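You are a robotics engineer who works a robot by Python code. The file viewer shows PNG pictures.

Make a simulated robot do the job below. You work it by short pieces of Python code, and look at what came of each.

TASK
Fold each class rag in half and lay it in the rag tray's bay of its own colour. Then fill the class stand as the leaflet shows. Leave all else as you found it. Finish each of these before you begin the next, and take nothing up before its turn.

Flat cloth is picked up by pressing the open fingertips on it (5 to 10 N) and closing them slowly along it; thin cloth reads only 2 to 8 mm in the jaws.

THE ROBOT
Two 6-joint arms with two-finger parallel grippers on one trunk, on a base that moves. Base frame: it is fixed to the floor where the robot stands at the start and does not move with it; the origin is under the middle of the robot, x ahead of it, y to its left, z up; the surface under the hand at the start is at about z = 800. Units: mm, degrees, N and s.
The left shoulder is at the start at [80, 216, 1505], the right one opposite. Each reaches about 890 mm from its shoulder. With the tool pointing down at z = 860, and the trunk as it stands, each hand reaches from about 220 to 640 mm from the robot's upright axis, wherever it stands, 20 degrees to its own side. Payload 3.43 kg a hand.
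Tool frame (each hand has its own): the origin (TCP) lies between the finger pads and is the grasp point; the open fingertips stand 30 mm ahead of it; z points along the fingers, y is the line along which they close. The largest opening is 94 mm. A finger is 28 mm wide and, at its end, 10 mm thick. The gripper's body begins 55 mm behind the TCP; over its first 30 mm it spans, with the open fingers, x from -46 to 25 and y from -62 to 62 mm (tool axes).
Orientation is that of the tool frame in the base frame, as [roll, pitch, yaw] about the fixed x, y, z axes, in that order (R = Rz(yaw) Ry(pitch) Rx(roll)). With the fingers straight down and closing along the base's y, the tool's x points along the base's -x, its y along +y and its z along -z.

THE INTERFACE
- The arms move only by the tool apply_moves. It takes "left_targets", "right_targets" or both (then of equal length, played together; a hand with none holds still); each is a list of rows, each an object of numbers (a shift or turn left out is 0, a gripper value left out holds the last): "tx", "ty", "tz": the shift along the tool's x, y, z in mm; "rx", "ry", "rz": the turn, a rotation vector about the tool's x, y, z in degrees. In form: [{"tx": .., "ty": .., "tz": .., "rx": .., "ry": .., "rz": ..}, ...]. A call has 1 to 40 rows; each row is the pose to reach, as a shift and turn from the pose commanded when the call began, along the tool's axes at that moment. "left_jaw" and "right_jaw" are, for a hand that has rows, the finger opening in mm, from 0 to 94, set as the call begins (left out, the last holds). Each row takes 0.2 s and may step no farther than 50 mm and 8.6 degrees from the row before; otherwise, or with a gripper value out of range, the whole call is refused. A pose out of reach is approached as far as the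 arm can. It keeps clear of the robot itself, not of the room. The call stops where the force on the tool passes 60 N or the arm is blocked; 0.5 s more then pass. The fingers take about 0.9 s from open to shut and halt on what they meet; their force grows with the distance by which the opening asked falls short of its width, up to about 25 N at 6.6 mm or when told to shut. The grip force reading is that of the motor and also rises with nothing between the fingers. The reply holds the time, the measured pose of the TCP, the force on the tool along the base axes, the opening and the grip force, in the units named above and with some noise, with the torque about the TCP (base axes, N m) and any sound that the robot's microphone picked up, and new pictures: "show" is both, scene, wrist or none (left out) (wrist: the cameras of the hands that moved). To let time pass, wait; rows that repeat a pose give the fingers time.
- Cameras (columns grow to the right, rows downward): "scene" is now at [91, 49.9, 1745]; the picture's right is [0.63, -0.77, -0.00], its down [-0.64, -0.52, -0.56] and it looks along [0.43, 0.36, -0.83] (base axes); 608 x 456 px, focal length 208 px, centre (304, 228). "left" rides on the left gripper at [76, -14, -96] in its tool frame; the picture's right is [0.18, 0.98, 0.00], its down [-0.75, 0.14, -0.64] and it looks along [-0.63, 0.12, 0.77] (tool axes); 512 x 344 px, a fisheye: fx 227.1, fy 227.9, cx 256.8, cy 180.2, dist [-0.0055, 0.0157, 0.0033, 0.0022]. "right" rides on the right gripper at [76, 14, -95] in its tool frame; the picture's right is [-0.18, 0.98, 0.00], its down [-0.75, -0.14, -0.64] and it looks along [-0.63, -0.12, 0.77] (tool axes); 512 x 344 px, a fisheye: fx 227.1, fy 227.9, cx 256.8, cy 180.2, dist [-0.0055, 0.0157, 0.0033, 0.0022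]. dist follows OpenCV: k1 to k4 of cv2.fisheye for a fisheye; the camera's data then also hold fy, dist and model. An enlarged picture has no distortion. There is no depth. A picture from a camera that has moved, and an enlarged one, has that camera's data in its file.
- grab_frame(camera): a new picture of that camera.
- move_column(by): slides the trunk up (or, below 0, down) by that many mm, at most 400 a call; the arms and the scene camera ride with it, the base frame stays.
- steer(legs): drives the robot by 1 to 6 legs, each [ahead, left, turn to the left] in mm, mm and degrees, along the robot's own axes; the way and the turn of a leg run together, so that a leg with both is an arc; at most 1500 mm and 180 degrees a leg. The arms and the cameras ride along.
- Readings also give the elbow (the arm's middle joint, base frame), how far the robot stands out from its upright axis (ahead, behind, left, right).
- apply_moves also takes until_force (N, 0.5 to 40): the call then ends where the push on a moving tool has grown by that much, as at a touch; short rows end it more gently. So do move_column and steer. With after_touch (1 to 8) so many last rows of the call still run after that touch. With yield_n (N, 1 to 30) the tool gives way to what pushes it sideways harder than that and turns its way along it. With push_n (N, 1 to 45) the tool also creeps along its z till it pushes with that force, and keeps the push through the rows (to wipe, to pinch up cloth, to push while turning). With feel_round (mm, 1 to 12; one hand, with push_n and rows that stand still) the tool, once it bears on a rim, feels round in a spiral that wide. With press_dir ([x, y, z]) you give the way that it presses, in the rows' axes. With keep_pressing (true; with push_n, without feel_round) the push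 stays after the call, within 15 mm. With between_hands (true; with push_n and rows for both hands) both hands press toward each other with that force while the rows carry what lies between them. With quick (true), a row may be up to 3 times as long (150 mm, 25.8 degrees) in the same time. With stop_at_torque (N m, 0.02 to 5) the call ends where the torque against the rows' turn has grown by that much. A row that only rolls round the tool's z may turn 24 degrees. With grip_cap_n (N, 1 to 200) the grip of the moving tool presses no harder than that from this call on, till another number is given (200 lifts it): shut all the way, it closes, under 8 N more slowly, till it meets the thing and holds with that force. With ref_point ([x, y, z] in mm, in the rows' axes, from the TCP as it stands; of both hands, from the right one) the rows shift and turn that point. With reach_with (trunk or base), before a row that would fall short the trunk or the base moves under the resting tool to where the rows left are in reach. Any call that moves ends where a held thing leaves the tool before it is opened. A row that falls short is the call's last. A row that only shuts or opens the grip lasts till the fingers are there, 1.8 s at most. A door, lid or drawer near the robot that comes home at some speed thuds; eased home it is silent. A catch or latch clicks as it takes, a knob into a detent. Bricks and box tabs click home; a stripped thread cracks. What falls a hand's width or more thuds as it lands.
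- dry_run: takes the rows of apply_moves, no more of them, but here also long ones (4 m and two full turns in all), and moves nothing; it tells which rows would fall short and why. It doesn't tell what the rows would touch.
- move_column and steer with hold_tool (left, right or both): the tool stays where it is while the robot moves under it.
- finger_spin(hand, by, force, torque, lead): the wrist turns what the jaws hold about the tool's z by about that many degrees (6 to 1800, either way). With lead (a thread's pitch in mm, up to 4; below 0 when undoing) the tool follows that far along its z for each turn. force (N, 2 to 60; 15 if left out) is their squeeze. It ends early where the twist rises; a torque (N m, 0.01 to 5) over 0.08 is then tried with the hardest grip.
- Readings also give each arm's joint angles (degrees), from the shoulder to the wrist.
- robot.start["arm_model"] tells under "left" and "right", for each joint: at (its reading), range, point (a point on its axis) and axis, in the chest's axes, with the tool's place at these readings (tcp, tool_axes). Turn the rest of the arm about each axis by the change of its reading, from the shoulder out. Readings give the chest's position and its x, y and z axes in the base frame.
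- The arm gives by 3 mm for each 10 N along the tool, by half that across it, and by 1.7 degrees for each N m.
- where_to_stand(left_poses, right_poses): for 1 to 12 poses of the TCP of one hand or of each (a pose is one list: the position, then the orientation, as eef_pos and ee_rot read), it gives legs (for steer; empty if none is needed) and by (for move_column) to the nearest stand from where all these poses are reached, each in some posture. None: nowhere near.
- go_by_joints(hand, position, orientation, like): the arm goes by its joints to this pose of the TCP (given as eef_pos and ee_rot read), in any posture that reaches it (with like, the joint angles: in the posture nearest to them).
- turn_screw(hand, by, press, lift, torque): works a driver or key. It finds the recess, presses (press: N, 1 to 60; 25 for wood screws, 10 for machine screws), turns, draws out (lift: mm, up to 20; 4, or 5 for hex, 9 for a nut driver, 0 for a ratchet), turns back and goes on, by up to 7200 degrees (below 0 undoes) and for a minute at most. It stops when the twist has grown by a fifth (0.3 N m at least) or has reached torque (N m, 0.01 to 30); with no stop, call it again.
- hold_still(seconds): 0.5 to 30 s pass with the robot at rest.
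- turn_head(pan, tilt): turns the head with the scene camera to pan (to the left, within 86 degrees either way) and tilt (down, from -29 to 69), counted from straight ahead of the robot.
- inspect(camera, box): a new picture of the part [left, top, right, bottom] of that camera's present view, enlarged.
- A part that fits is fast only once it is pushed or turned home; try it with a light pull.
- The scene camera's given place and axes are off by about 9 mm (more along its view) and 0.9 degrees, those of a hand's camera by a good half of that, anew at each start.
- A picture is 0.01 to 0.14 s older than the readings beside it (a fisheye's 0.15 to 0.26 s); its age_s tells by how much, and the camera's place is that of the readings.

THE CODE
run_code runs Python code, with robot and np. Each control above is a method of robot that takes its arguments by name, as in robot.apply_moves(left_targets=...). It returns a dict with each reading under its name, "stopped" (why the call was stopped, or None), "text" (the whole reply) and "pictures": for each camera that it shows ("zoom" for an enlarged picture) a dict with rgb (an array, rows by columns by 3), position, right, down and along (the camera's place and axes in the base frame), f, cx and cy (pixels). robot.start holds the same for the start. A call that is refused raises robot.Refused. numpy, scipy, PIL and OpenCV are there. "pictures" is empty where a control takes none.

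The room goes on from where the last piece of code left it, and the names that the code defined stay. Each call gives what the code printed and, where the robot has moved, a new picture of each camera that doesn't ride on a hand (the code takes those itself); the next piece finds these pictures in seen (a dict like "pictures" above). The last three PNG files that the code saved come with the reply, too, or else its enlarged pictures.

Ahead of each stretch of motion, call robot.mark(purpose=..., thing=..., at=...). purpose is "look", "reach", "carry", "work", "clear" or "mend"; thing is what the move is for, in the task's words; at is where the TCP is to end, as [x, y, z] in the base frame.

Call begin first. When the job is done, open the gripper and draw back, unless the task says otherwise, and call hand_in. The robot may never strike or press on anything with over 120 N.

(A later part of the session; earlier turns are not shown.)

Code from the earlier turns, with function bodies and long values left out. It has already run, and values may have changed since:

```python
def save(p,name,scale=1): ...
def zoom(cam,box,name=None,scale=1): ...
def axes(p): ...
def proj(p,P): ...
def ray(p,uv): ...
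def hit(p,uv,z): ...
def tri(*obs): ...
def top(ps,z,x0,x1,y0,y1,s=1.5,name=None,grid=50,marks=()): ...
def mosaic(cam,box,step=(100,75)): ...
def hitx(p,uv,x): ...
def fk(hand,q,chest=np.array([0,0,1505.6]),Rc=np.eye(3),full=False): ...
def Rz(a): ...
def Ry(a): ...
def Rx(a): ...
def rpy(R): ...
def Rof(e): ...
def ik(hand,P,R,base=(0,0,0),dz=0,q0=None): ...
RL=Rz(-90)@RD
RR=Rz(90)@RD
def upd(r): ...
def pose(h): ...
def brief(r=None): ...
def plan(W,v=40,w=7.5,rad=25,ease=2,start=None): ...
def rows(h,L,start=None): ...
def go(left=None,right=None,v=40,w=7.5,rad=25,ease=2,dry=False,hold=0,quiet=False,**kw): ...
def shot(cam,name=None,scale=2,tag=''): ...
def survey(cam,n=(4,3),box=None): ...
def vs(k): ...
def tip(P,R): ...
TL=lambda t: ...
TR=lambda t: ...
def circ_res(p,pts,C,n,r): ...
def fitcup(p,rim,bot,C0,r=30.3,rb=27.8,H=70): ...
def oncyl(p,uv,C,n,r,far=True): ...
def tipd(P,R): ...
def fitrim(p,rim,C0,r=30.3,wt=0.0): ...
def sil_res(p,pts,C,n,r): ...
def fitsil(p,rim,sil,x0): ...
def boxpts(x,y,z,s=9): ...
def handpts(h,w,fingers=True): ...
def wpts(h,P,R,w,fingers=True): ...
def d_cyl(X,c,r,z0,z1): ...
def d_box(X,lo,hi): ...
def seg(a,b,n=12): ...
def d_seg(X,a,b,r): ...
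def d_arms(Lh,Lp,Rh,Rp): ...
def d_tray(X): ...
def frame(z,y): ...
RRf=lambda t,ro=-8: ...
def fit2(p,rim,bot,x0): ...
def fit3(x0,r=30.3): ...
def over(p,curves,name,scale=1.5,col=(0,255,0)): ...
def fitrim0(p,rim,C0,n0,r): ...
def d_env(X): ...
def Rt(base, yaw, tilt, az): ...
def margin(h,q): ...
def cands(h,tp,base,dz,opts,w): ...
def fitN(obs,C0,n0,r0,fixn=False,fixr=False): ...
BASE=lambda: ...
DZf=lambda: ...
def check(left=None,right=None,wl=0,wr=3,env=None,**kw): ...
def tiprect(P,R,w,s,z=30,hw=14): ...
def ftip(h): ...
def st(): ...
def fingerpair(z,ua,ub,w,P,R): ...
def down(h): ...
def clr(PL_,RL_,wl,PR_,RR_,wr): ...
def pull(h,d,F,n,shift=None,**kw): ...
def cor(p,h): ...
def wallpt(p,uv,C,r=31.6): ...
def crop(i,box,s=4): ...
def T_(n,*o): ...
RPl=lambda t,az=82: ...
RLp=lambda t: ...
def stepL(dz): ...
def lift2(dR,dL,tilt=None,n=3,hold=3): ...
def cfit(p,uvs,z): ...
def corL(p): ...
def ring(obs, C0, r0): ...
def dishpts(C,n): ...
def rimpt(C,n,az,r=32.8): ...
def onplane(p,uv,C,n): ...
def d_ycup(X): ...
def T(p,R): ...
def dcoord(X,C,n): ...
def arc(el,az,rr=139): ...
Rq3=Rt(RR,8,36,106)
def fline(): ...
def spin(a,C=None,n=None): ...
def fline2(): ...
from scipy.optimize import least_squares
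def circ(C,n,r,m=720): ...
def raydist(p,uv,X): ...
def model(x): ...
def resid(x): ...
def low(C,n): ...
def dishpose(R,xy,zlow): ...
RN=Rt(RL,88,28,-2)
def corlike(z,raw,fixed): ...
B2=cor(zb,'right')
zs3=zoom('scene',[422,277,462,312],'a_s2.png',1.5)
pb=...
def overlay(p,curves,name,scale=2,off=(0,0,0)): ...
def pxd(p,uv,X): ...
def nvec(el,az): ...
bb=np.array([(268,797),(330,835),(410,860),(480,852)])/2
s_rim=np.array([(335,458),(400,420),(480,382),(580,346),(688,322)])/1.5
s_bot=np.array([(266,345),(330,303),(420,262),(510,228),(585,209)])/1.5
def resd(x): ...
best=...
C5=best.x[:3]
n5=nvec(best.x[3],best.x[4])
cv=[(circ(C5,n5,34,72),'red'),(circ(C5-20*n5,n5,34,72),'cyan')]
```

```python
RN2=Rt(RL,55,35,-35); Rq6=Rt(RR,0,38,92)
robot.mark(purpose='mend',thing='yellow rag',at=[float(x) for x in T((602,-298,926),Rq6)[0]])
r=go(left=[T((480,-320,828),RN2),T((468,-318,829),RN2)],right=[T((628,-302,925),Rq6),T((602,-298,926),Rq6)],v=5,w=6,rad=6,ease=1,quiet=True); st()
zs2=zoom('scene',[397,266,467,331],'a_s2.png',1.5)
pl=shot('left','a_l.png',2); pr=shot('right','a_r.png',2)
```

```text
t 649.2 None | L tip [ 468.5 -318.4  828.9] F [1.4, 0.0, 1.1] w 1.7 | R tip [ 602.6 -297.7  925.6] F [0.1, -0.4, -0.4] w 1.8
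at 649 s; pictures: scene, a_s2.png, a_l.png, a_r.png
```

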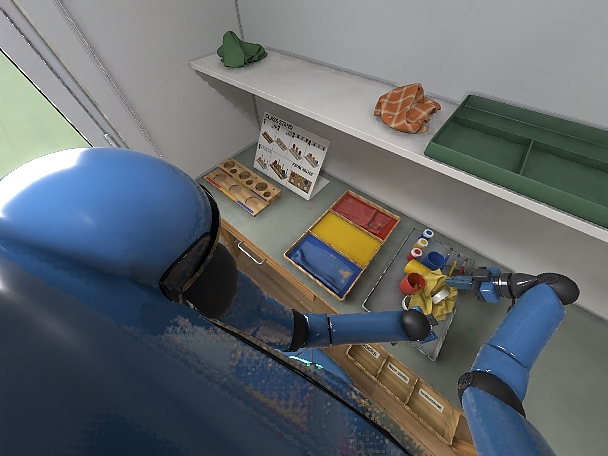

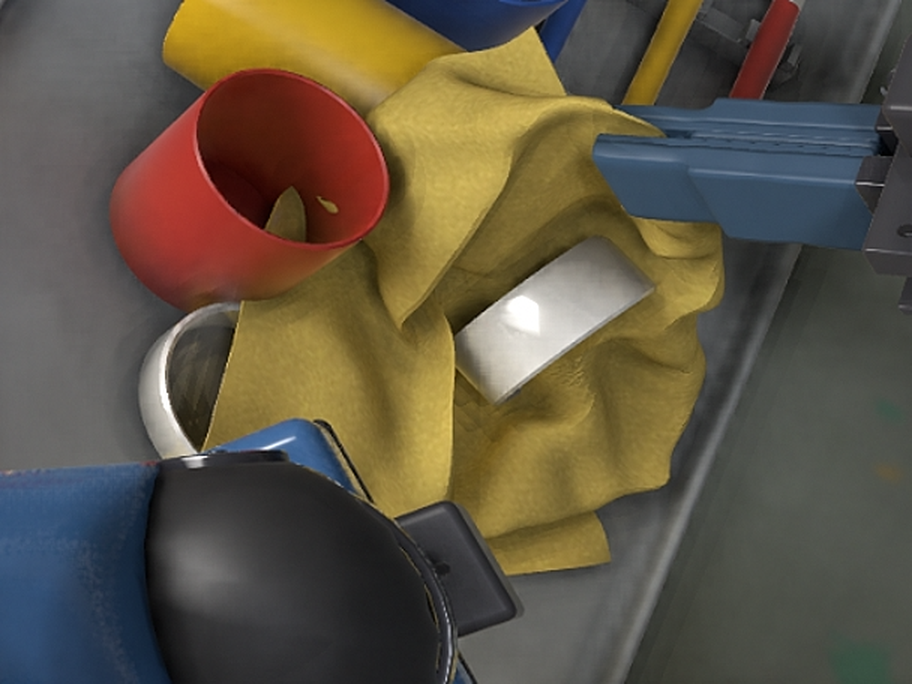

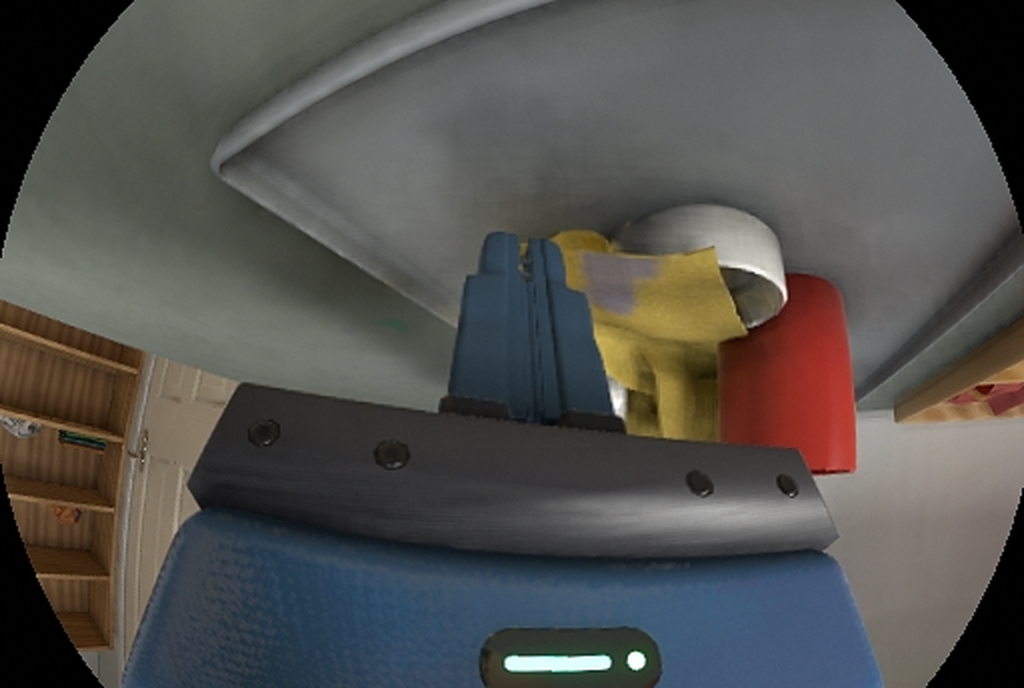

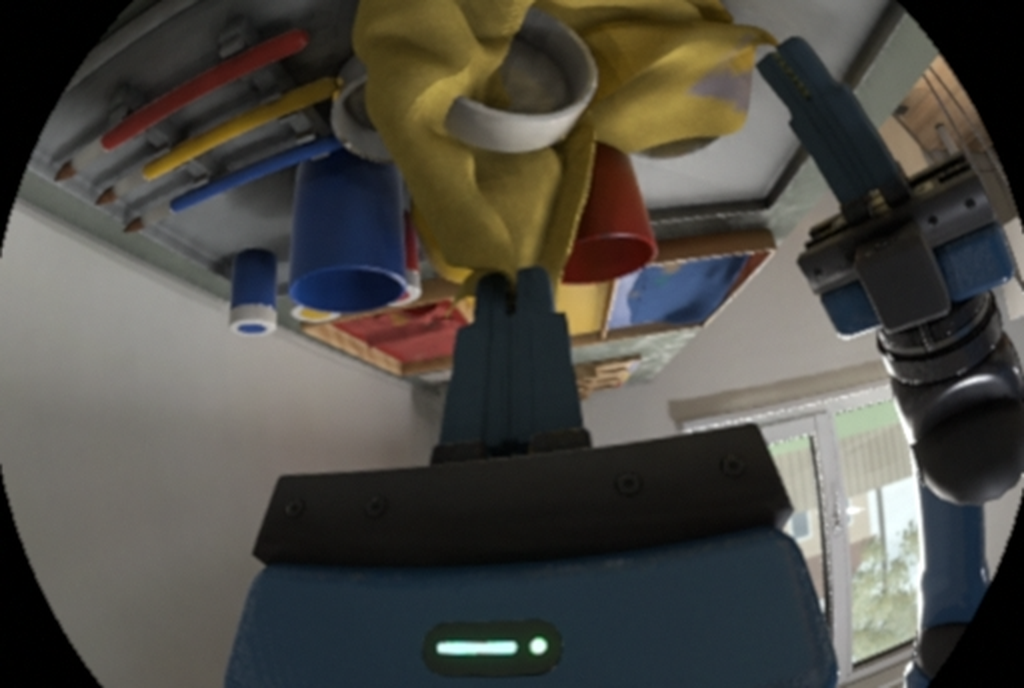

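```python
zb=zoom('right',[190,0,320,110],'zb.png',2)
B2=cor(zb,'right')
zs3=zoom('scene',[422,279,462,314],'a_s2.png',1.5)
```

```text
at 649 s; pictures: zb.png, a_s2.png
```

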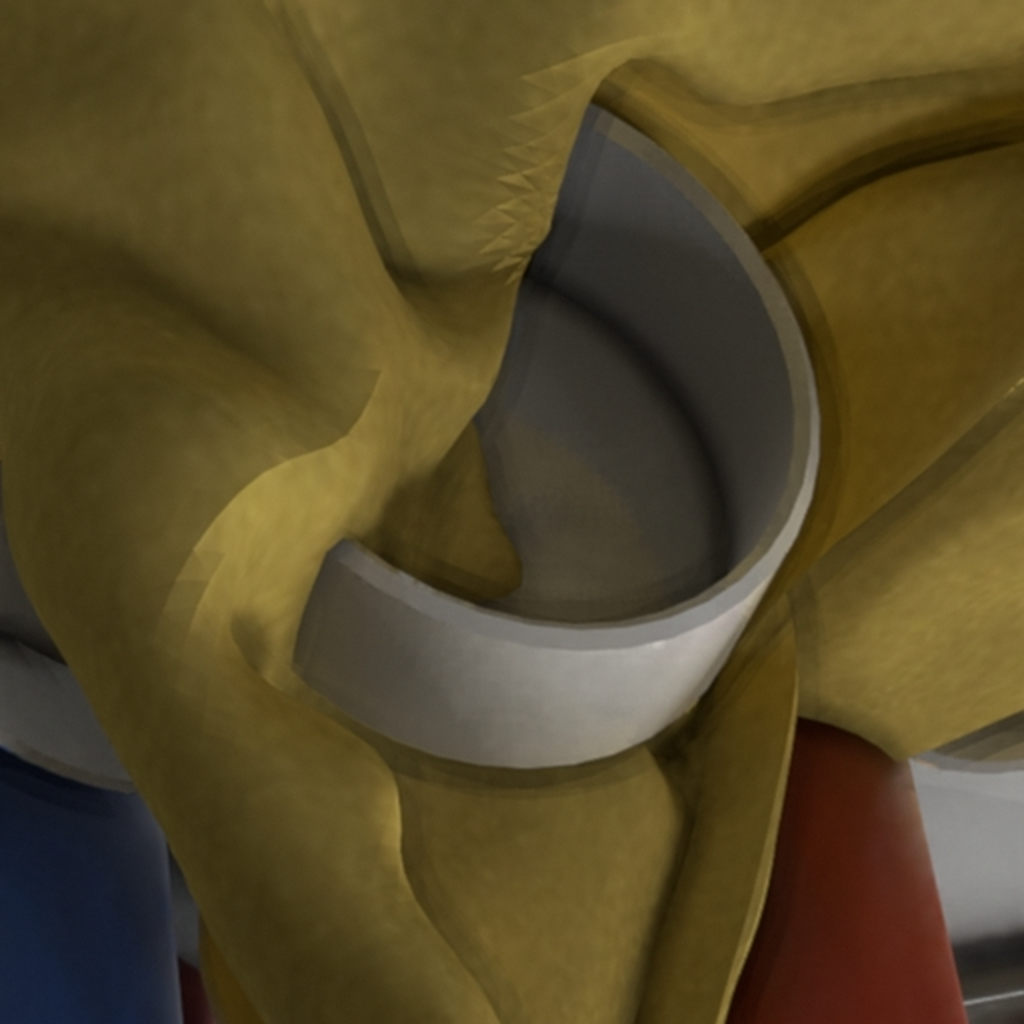

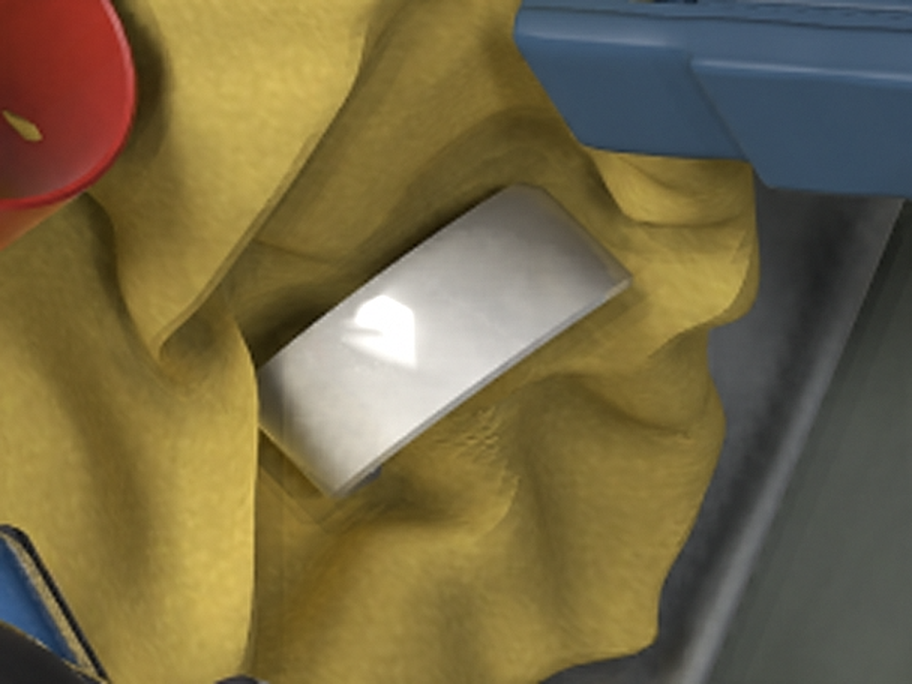

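```python
pb=np.array([(345,548),(420,598),(500,625),(600,636),(690,615),(765,565),(803,490),(805,380),(775,290),(715,205),(650,148),(597,112)])/2
bb=np.array([(298,668),(370,725),(450,758),(530,768),(620,755),(670,722)])/2
s_rim=np.array([(335,497),(400,452),(480,393),(560,335),(630,284)])/1.5
s_bot=np.array([(262,370),(320,322),(390,268),(460,218),(510,186)])/1.5
def fitS(x0):
    def resd(x):
        C=x[:3];n=nvec(x[3],x[4]);off=np.array([-11+x[5],-22+x[6],0])
        e=list(pxd(B2,pb,circ(C,n,32.8,73))/2)+list(pxd(B2,bb,circ(C-19.5*n,n,33.5,73))/2)
        e+=list(pxd(zs3,s_rim,circ(C+off,n,33.5,73))/3)+list(pxd(zs3,s_bot,circ(C-19.5*n+off,n,33.5,73))/3)
        return e+[x[5]/2,x[6]/2]
    return least_squares(resd,x0)
best=min([fitS([590,-332,840,el,az,0,0]) for el,az in [(0,250),(8,245)]],key=lambda s:s.cost)
print(best.x.round(1),best.cost)
C5=best.x[:3];n5=nvec(best.x[3],best.x[4]); print(low(C5,n5))
X=onplane(B2,np.array([505,570])/2,C5-16*n5,n5); print('I',X.round(0),dcoord(X,C5,n5))
azn=best.x[4]
for tt in [30,40]:
    RG=Rt(RL,azn-180,tt,azn+90); mid=C5-10*n5
    tp=mid-15*RG[:,2]
    for ap in [(602,-298,926),(635,-305,915),(660,-332,840)]:
        print(tt,tp.round(0),clr(T(tp,RG)[0],RG,38,T(ap,Rq6)[0],Rq6,2))
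```

```text
[ 587.  -329.4  839.     6.3  246.3    1.6   -3.3] 17.270252012208104
[ 592.9 -314.4  803. ]
I [ 592. -313.  849.] [ 12.1   1.6 -16. ]
30 [ 584. -317.  851.] {'ik': (0, 0), 'elbow': (66, 72), 'env': (16, 61), 'arms': 4, 'zmin': (844, 917)}
30 [ 584. -317.  851.] {'ik': (0, 0), 'elbow': (66, 59), 'env': (16, 51), 'arms': 25, 'zmin': (844, 906)}
30 [ 584. -317.  851.] {'ik': (0, 5), 'elbow': (66, 12), 'env': (16, 5), 'arms': 49, 'zmin': (844, 831)}
40 [ 582. -316.  849.] {'ik': (0, 0), 'elbow': (71, 72), 'env': (13, 61), 'arms': 16, 'zmin': (840, 917)}
40 [ 582. -316.  849.] {'ik': (0, 0), 'elbow': (71, 59), 'env': (13, 51), 'arms': 47, 'zmin': (840, 906)}
40 [ 582. -316.  849.] {'ik': (0, 5), 'elbow': (71, 12), 'env': (13, 5), 'arms': 53, 'zmin': (840, 831)}
at 649 s; pictures: none, as the robot has not moved
```

```python
RG=Rt(RL,66.3,32,-23.7); mid=C5-10*n5; tpG=mid-18*RG[:,2]
L0=ftip('left').copy()
Ls=[T(L0+[-6,4,30],RN2),T((520,-300,885),Rt(RL,62,33,-28)),T(tpG-30*RG[:,2],RG)]
Rs=[T((612,-300,925),Rq6),T((630,-304,922),Rq6),T((632,-304,921),Rq6)]
_=check(left=Ls,right=Rs,wl=38,wr=2,v=15,rad=15)
robot.mark(purpose='mend',thing='dish caught in the yellow rag',at=[float(x) for x in Ls[-1][0]])
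r=robot.apply_moves(left_targets=[{}],left_jaw=16); upd(r)
r=go(left=Ls,right=Rs,v=15,rad=15,left_jaw=38,quiet=True); st()
pl=shot('left','a_l.png',2)
za=zoom('left',[190,70,340,220],'za.png',2)
zb=zoom('right',[230,0,360,110],'zb.png',2)
```

```text
rows 12 min envL,envR,arms,-ikL,-ikR [15. 56. 30. -0. -0.] at [11 11 11 11  1]
t 653.3 None | L tip [ 566.3 -310.3  880.9] F [-0.2, 0.2, 0.4] w 37.8 | R tip [ 629.1 -303.   919. ] F [0.4, -0.1, -0.1] w 1.8
at 653 s; pictures: scene, a_l.png, za.png, zb.png
```

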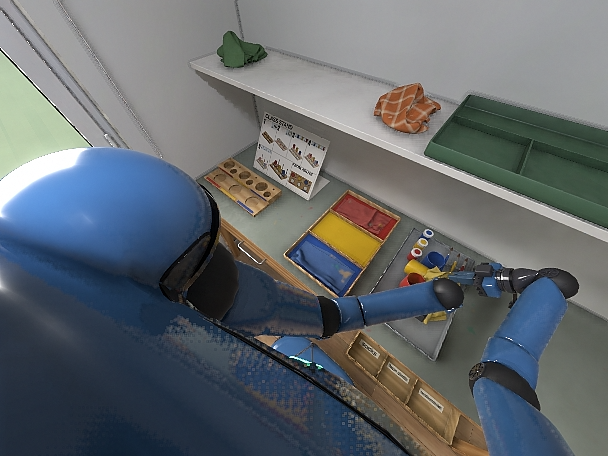

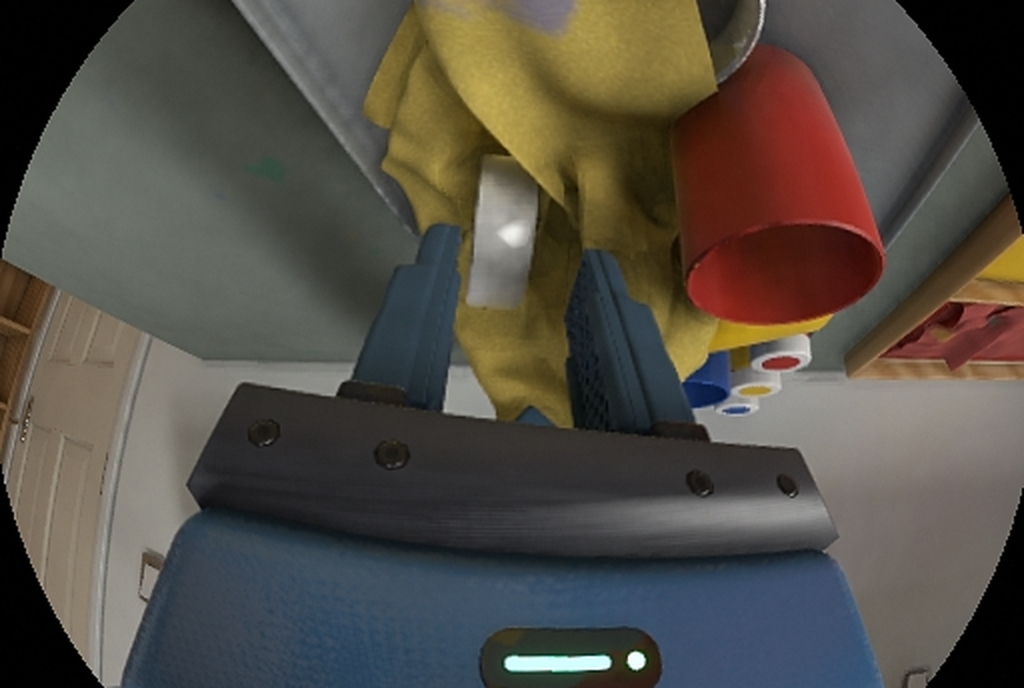

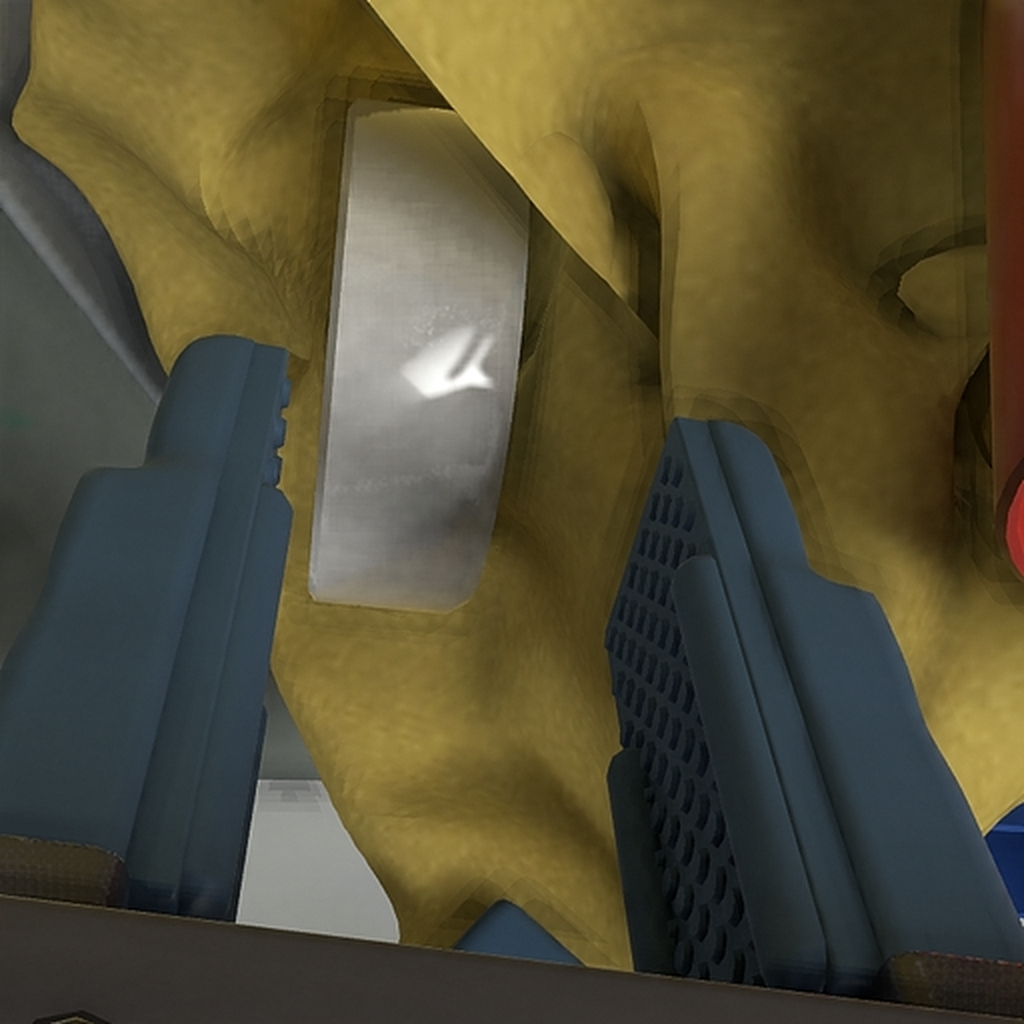

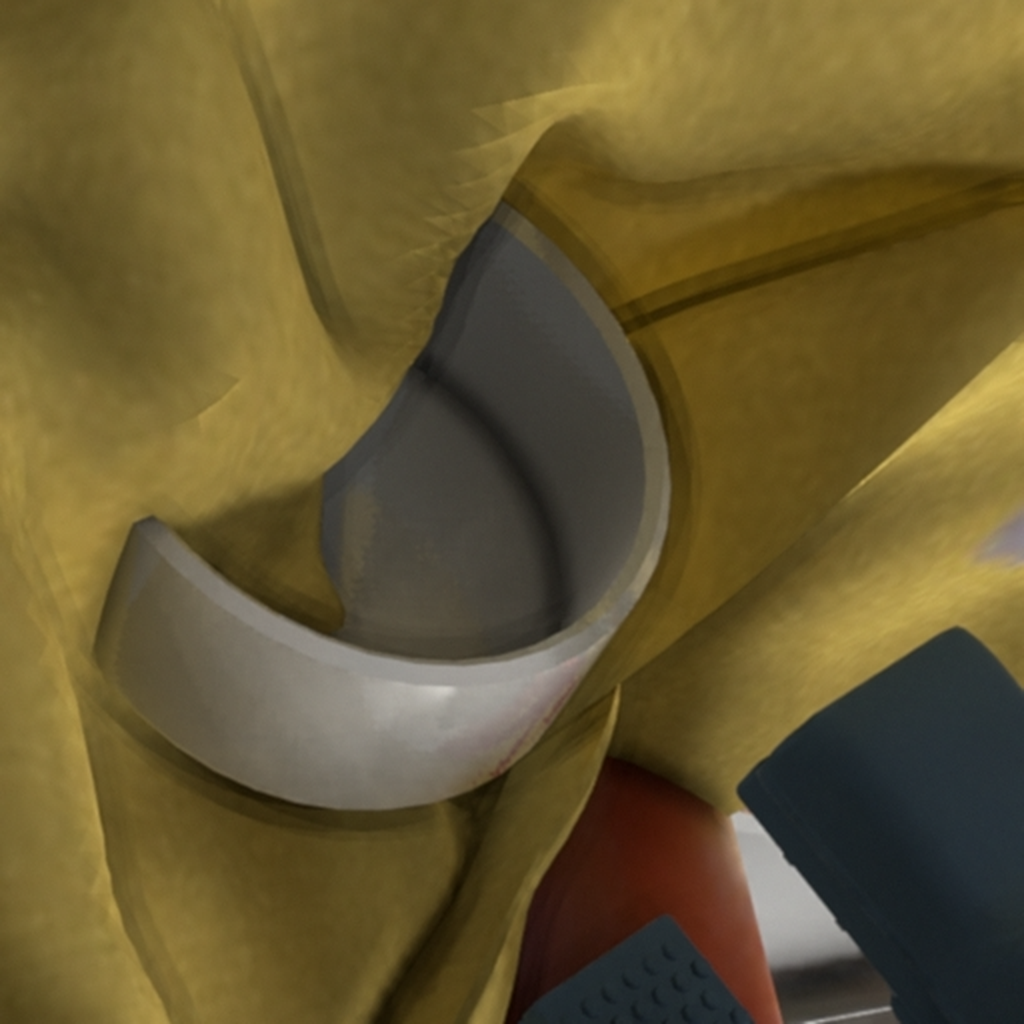

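```python
A2=cor(za,'left');B2=cor(zb,'right')
pb=np.array([(150,522),(215,588),(290,640),(380,668),(460,672),(550,655),(620,605),(655,520),(650,410),(615,330),(560,260),(503,210)])/2
bb=np.array([(100,665),(170,740),(260,790),(360,810),(440,800),(500,775)])/2
l_rim=np.array([(348,115),(335,250),(322,400),(312,520),(308,585)])/2
l_bot=np.array([(529,215),(524,330),(512,440),(497,520),(482,575)])/2
def resd(x):
    C=x[:3];n=nvec(x[3],x[4])
    e=list(pxd(B2,pb,circ(C+[x[5],x[6],0],n,32.8,73))/2)+list(pxd(B2,bb,circ(C+[x[5],x[6],0]-19.5*n,n,33.5,73))/2)
    e+=list(pxd(A2,l_rim,circ(C,n,33.5,73))/1.5)+list(pxd(A2,l_bot,circ(C-19.5*n,n,33.5,73))/1.5)
    return e+[x[5]/1.5,x[6]/1.5]
s=least_squares(resd,[587,-329,839,6,246,0,0]); print(s.x.round(1),s.cost)
C5=s.x[:3];n5=nvec(s.x[3],s.x[4]); print(low(C5,n5))
Pl,Rl=pose('left'); print('mid in tool',Rl.T@(C5-10*n5-ftip('left')),'n in tool',Rl.T@n5)
```

```text
[ 593.9 -340.7  839.7    4.8  245.2    3.6    4. ] 23.78418452656789
[ 600.5 -324.9  804.1]
mid in tool [-9.7 -6.5 55.7] n in tool [-0.  -1.  -0.1]
at 653 s; pictures: none, as the robot has not moved
```

```python
t0=ftip('left').copy()
Ls=[T(t0+Rl@np.array([-6,-6,12]),Rl),T(t0+Rl@np.array([-8.5,-6.5,37]),Rl)]
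robot.mark(purpose='mend',thing='dish caught in the yellow rag',at=[float(x) for x in Ls[-1][0]])
r=go(left=Ls,v=6,rad=5,ease=1,until_force=3,quiet=True); st()
za=zoom('left',[190,70,340,220],'za.png',2)
zb=zoom('right',[230,0,360,110],'zb.png',2)
```

```text
t 655.5 None | L tip [ 588.  -325.5  852.6] F [-0.5, 0.1, 0.6] w 37.8 | R tip [ 629.1 -302.9  918.9] F [-0.6, 0.6, -0.1] w 1.8
at 656 s; pictures: scene, za.png, zb.png
```

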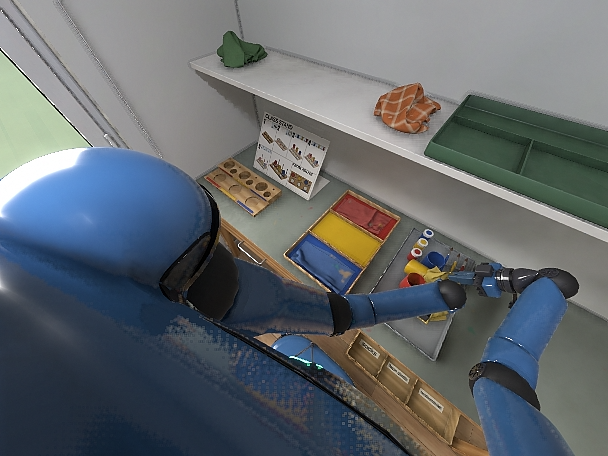

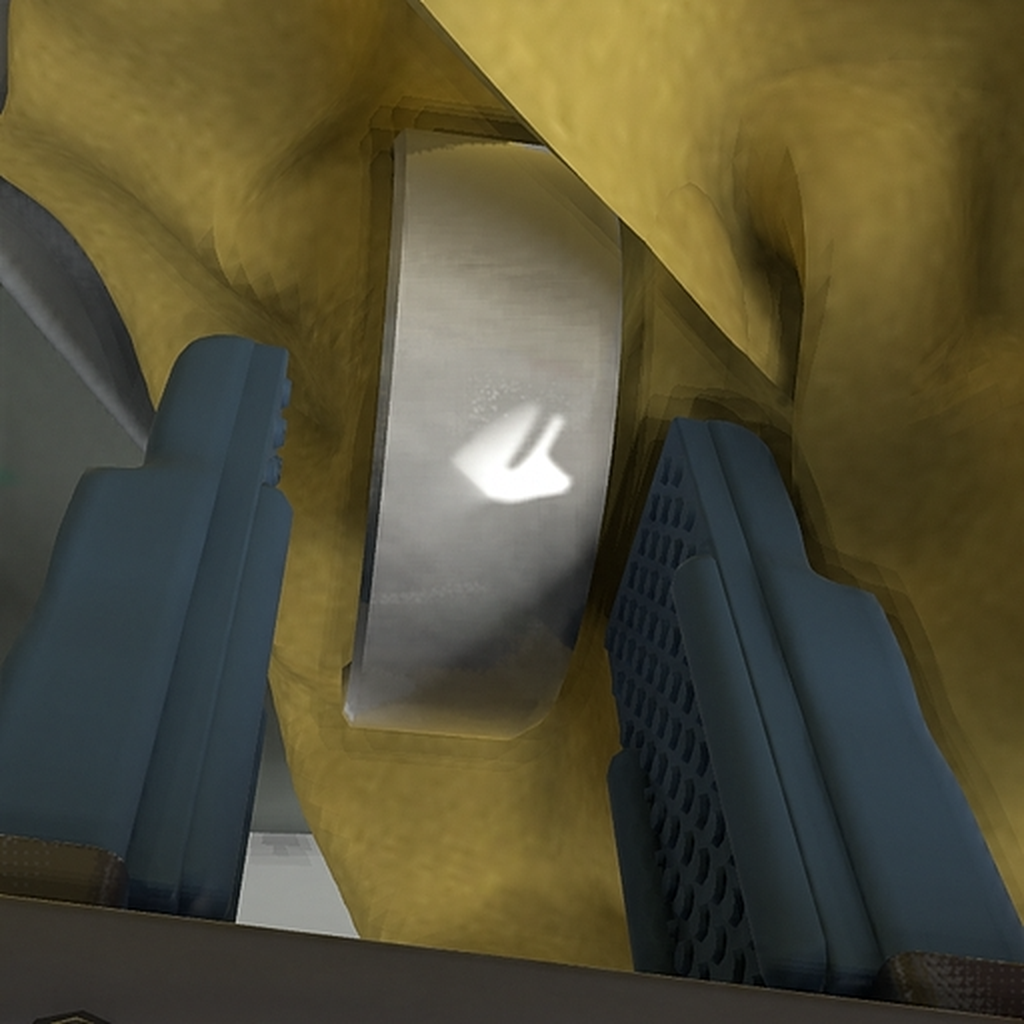

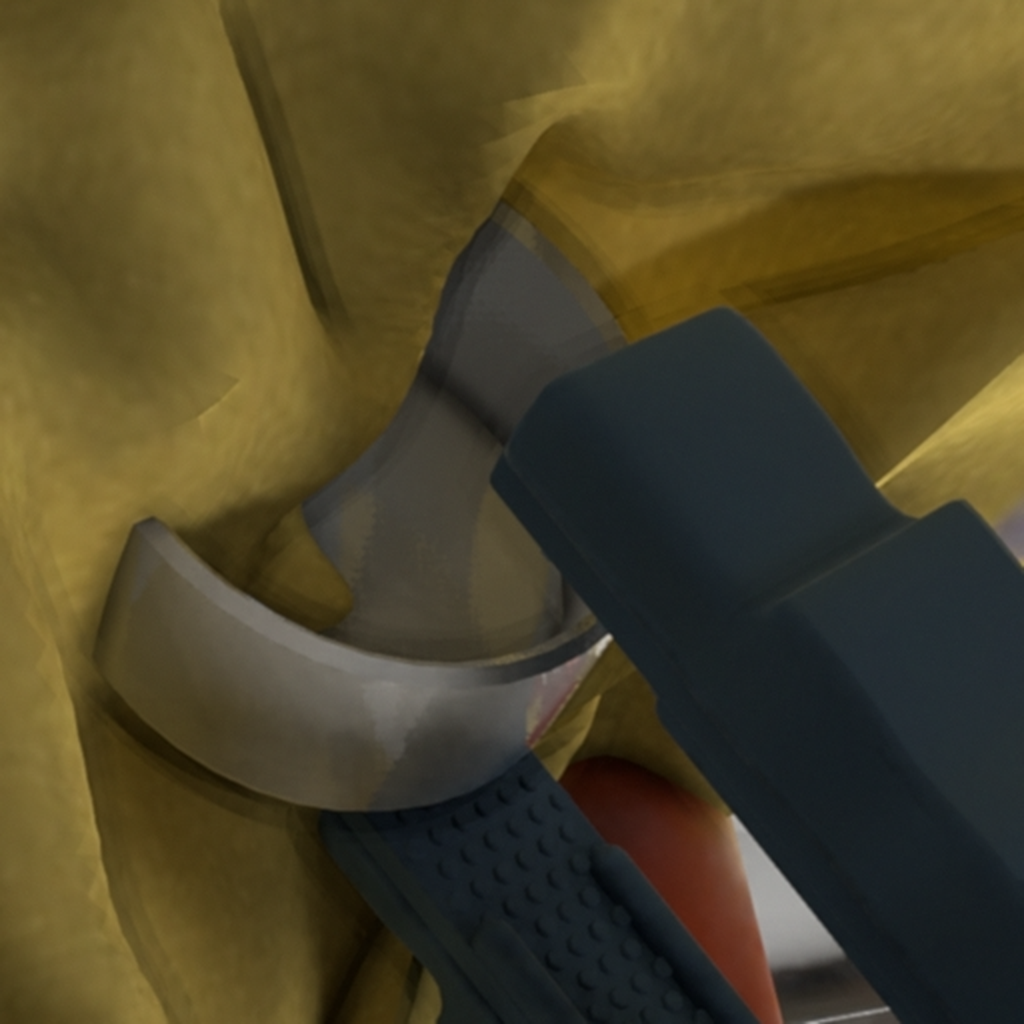

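```python
Pl,Rl=pose('left')
r=go(left=[(Pl+4*Rl[:,2],Rl)],v=4,ease=0,quiet=True)
r=robot.apply_moves(left_targets=[{}],left_jaw=0,grip_cap_n=20); upd(r); st(); print(r['left_grip_force'])
Rq7=Rt(RR,-8,32,85)
Rs=[T((642,-318,890),Rq7),T((650,-328,862),Rq7)]
_=check(left=[pose('left')]*2,right=Rs,wl=20,wr=2,v=8,rad=10)
robot.mark(purpose='mend',thing='yellow rag',at=[float(x) for x in Rs[-1][0]])
r=go(right=Rs,v=8,rad=10,quiet=True,until_force=4); st()
pl=shot('left','a_l.png',2); pr=shot('right','a_r.png',2)
za=zoom('left',[190,70,340,220],'za.png',2)
```

```text
t 657.3 None | L tip [ 589.2 -327.   849.5] F [0.4, -0.5, 0.4] w 21.6 | R tip [ 629.1 -303.   919. ] F [0.6, 0.1, -0.3] w 1.8
18.5
rows 10 min envL,envR,arms,-ikL,-ikR [23. 28.  9. -0. -0.] at [0 9 6 0 0]
t 660.5 None | L tip [ 589.1 -326.8  849.5] F [0.1, -0.3, 0.9] w 21.6 | R tip [ 651.8 -328.   862.3] F [-0.3, 0.8, -0.6] w 1.8
at 661 s; pictures: scene, a_l.png, a_r.png, za.png
```

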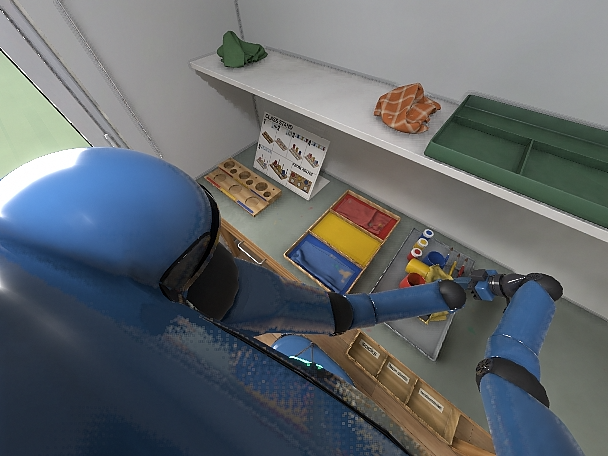

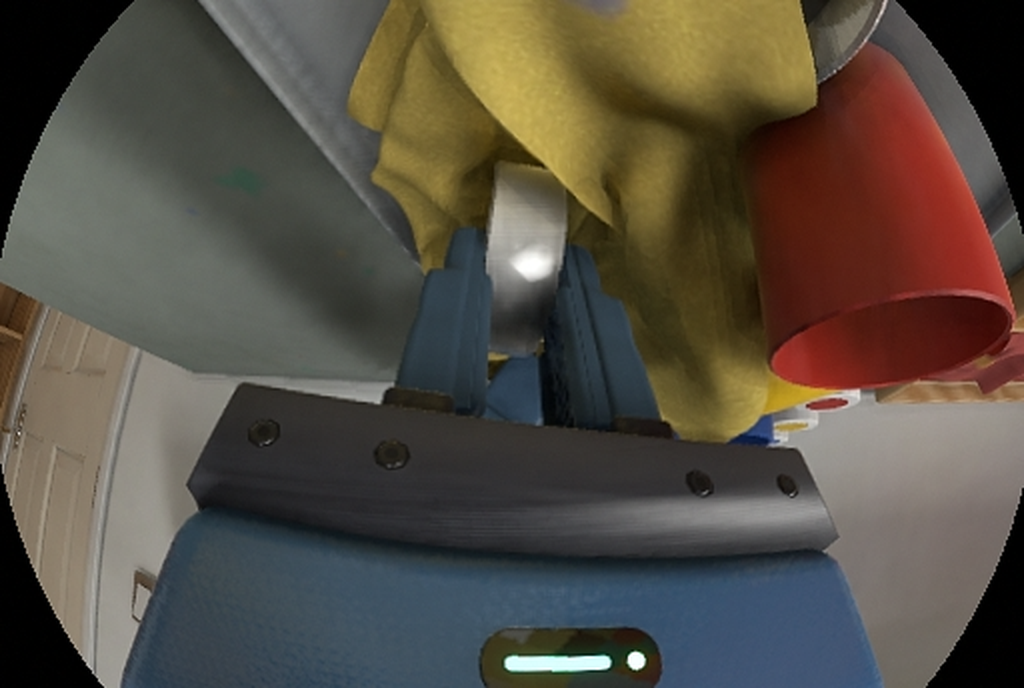

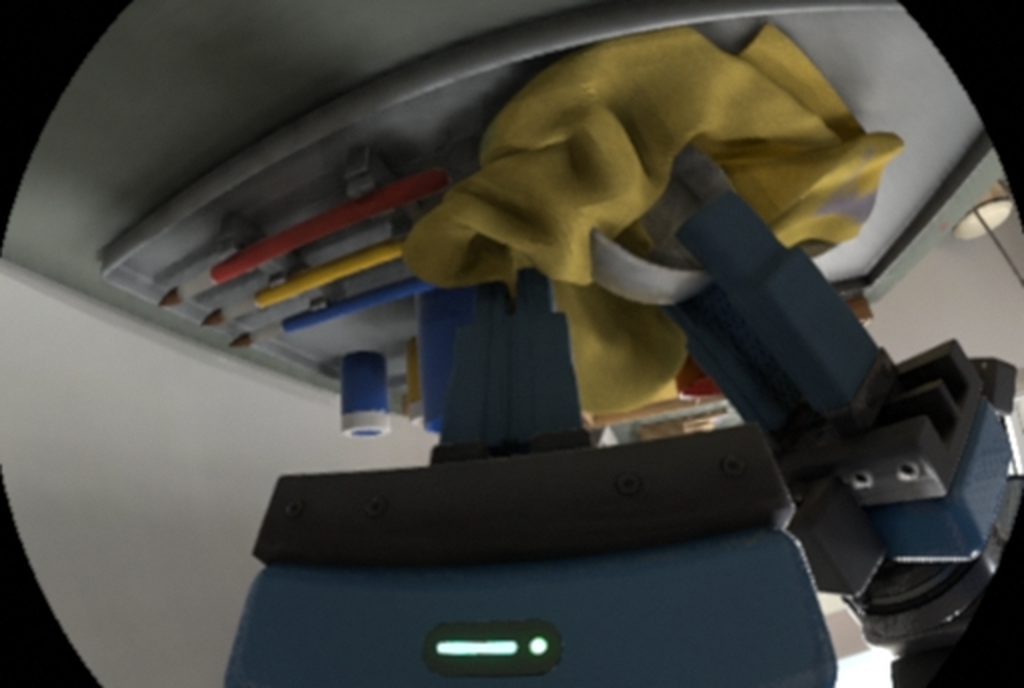

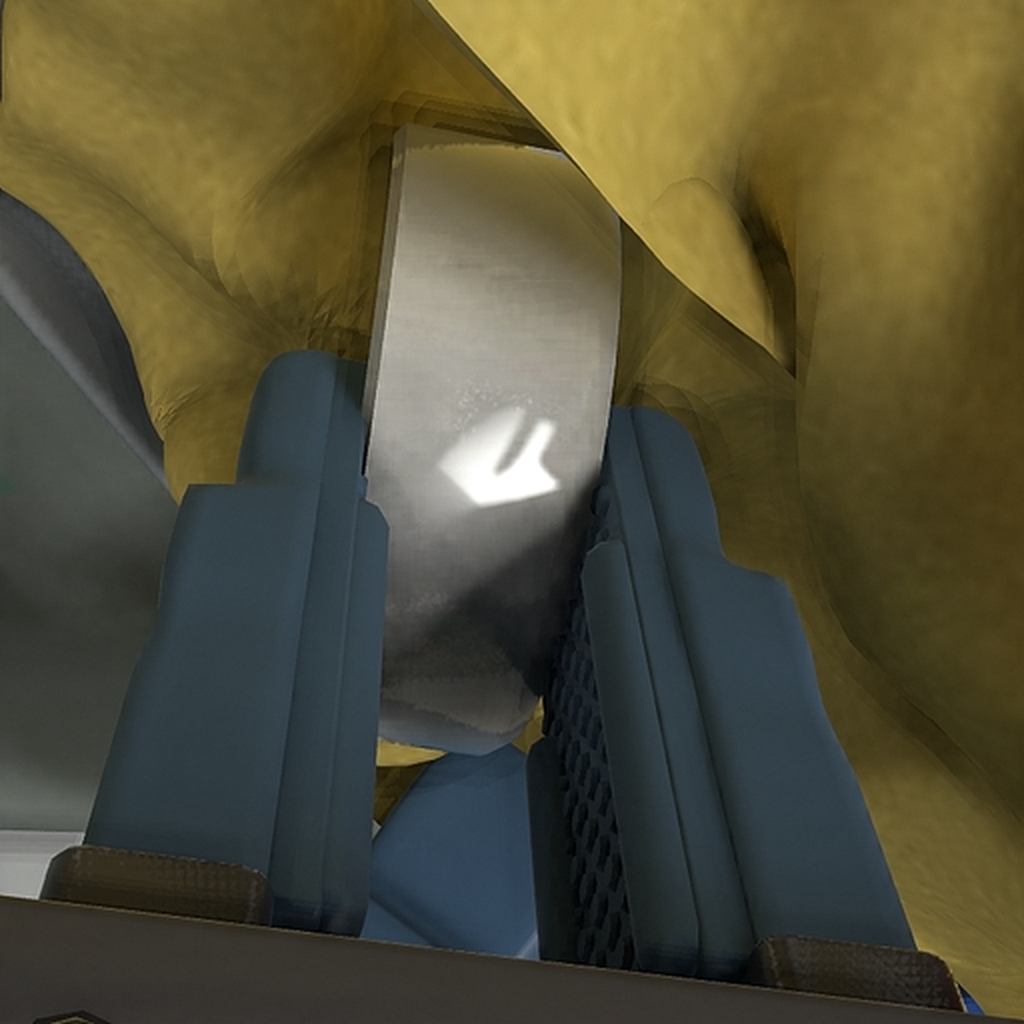

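```python
zb=zoom('right',[275,55,385,165],'zb.png',2)
B2=cor(zb,'right')
PL,RLn=pose('left')
pb=np.array([(400,512),(0,0)])
```

```text
at 661 s; pictures: zb.png
```

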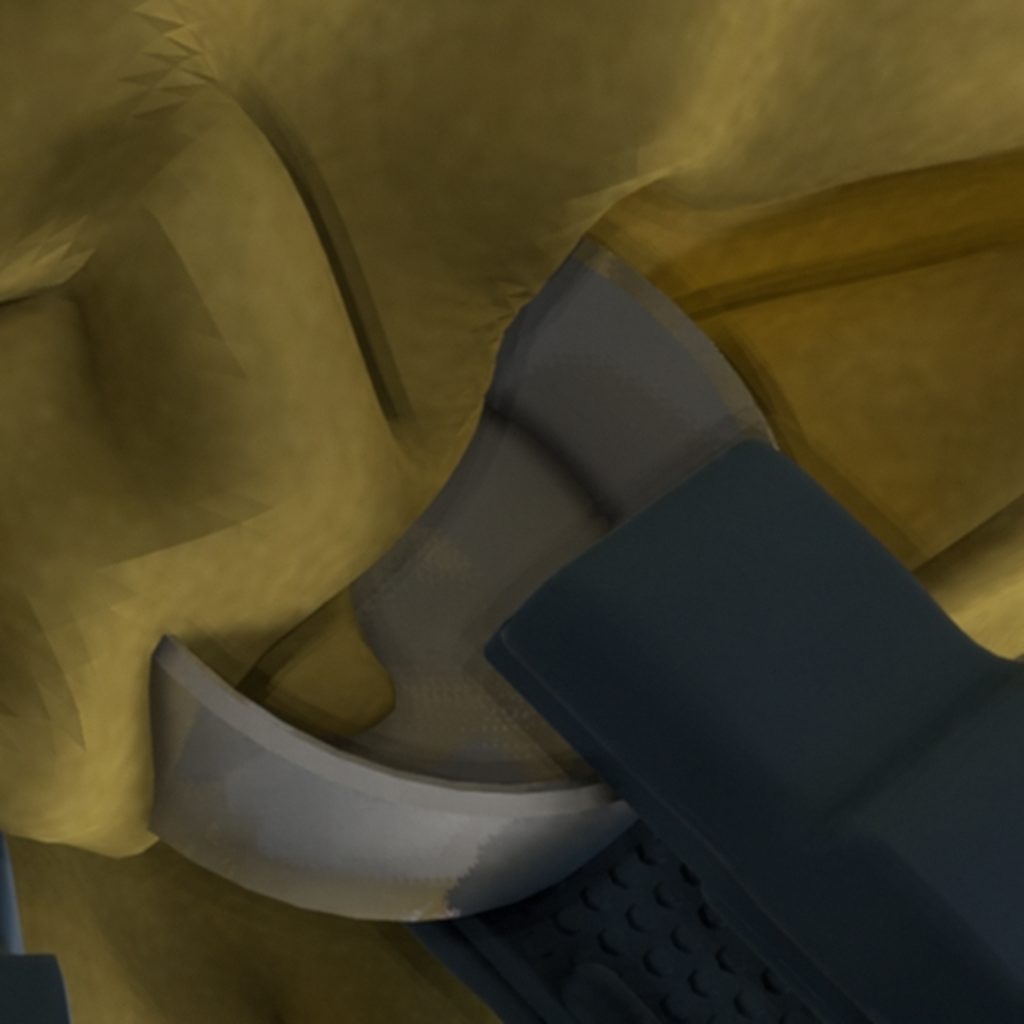

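```python
pb=np.array([(165,643),(230,705),(310,752),(400,785),(500,797),(600,795),(590,248),(660,305),(720,365),(765,430)])/2
bb=np.array([(152,832),(230,882),(320,912),(410,921),(480,912)])/2
n6=-RLn[:,1]
def resd(x):
    C=x[:3]
    return list(pxd(B2,pb,circ(C,n6,32.8,73))/2)+list(pxd(B2,bb,circ(C-20.5*n6,n6,33.5,73))/2)
s=least_squares(resd,ftip('left')+15*RLn[:,2]+10.8*n6); C6=s.x; print(C6.round(1),s.cost,low(C6,n6),RLn.T@(C6-ftip('left')))
for q in [(395,690),(350,735),(352,595),(320,680)]:
    X=onplane(B2,np.array(q)/2,C6-18*n6,n6); print(X.round(0),dcoord(X,C6,n6))
```

```text
[ 594.4 -334.6  834.7] 1.9031651775813503 [ 601.8 -316.2  800.5] [ 1.1 -4.9 16.9]
[ 600. -317.  845.] [ 10.3   1.5 -18. ]
[ 605. -320.  850.] [ 15.   -4.2 -18. ]
[ 602. -318.  834.] [ -0.6  -0.3 -18. ]
[ 607. -320.  843.] [  8.8  -5.8 -18. ]
at 661 s; pictures: none, as the robot has not moved
```

```python
cT=RLn.T@(C6+[0,0,2]-PL)
def dishnow():
    P,R=pose('left'); return P+R@cT,-R[:,1]
def fline3():
    r=robot.hold_still(seconds=0.6); upd(r)
    FL=np.array(r['left_mean force']);FR=np.array(r['right_mean force']);ML=np.array(r['left_ft_torque'])
    P,R=pose('left'); p0=P+np.cross(FL,ML)/(FL@FL)*1000
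    CC,nn=dishnow()
    print('FL',FL,'FR',FR,'|F|',np.linalg.norm(FR).round(1),'w',r['left_gripper_width'],r['right_gripper_width'],'dish',CC.round(0),nn.round(2),low(CC,nn).round(1))
    a=ftip('right'); f=FR/np.linalg.norm(FR); g=-FL/np.linalg.norm(FL); q0=p0+g*((a-p0)@g)
    for s_ in [0,35,70,85,100]:
        print(s_,(a+f*s_).round(0),dcoord(a+f*s_,CC,nn),'|',dcoord(q0+g*s_,CC,nn))
Rs=[T((652,-318,895),Rq7),T((655,-306,921),Rq7)]
_=check(left=[pose('left')]*2,right=Rs,wl=21,wr=2,v=8,rad=10)
robot.mark(purpose='mend',thing='yellow rag',at=[float(x) for x in Rs[-1][0]])
r=go(right=Rs,v=5,rad=10,ease=0,quiet=True,until_force=9); st()
fline3()
pr=shot('right','a_r.png',2)
zb=zoom('right',[255,10,365,120],'zb.png',2)
```

```text
rows 10 min envL,envR,arms,-ikL,-ikR [23. 31. 14. -0. -0.] at [0 0 1 0 8]
t 664.0 None | L tip [ 589.1 -326.8  849.5] F [0.9, 0.3, 1.4] w 21.6 | R tip [ 655.3 -305.1  920.2] F [0.3, -1.0, -0.5] w 1.8
FL [0.2 0.6 1.4] FR [-0.8 -0.3 -1.1] |F| 1.4 w 21.6 1.8 dish [ 595. -335.  837.] [-0.4 -0.9  0. ] [ 601.8 -316.3  802.5]
0 [ 655. -305.  921.] [ 84.4 -44.  -50.5] | [ 91.6   9.7 -30.6]
35 [ 636. -312.  892.] [ 56.1 -28.9 -36.6] | [ 59.3   9.  -17. ]
70 [ 616. -319.  864.] [ 27.7 -13.8 -22.6] | [27.1  8.2 -3.3]
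85 [ 608. -322.  852.] [ 15.6  -7.3 -16.7] | [13.3  7.9  2.5]
100 [ 600. -325.  840.] [  3.4  -0.9 -10.7] | [-0.5  7.6  8.3]
at 665 s; pictures: scene, a_r.png, zb.png
```

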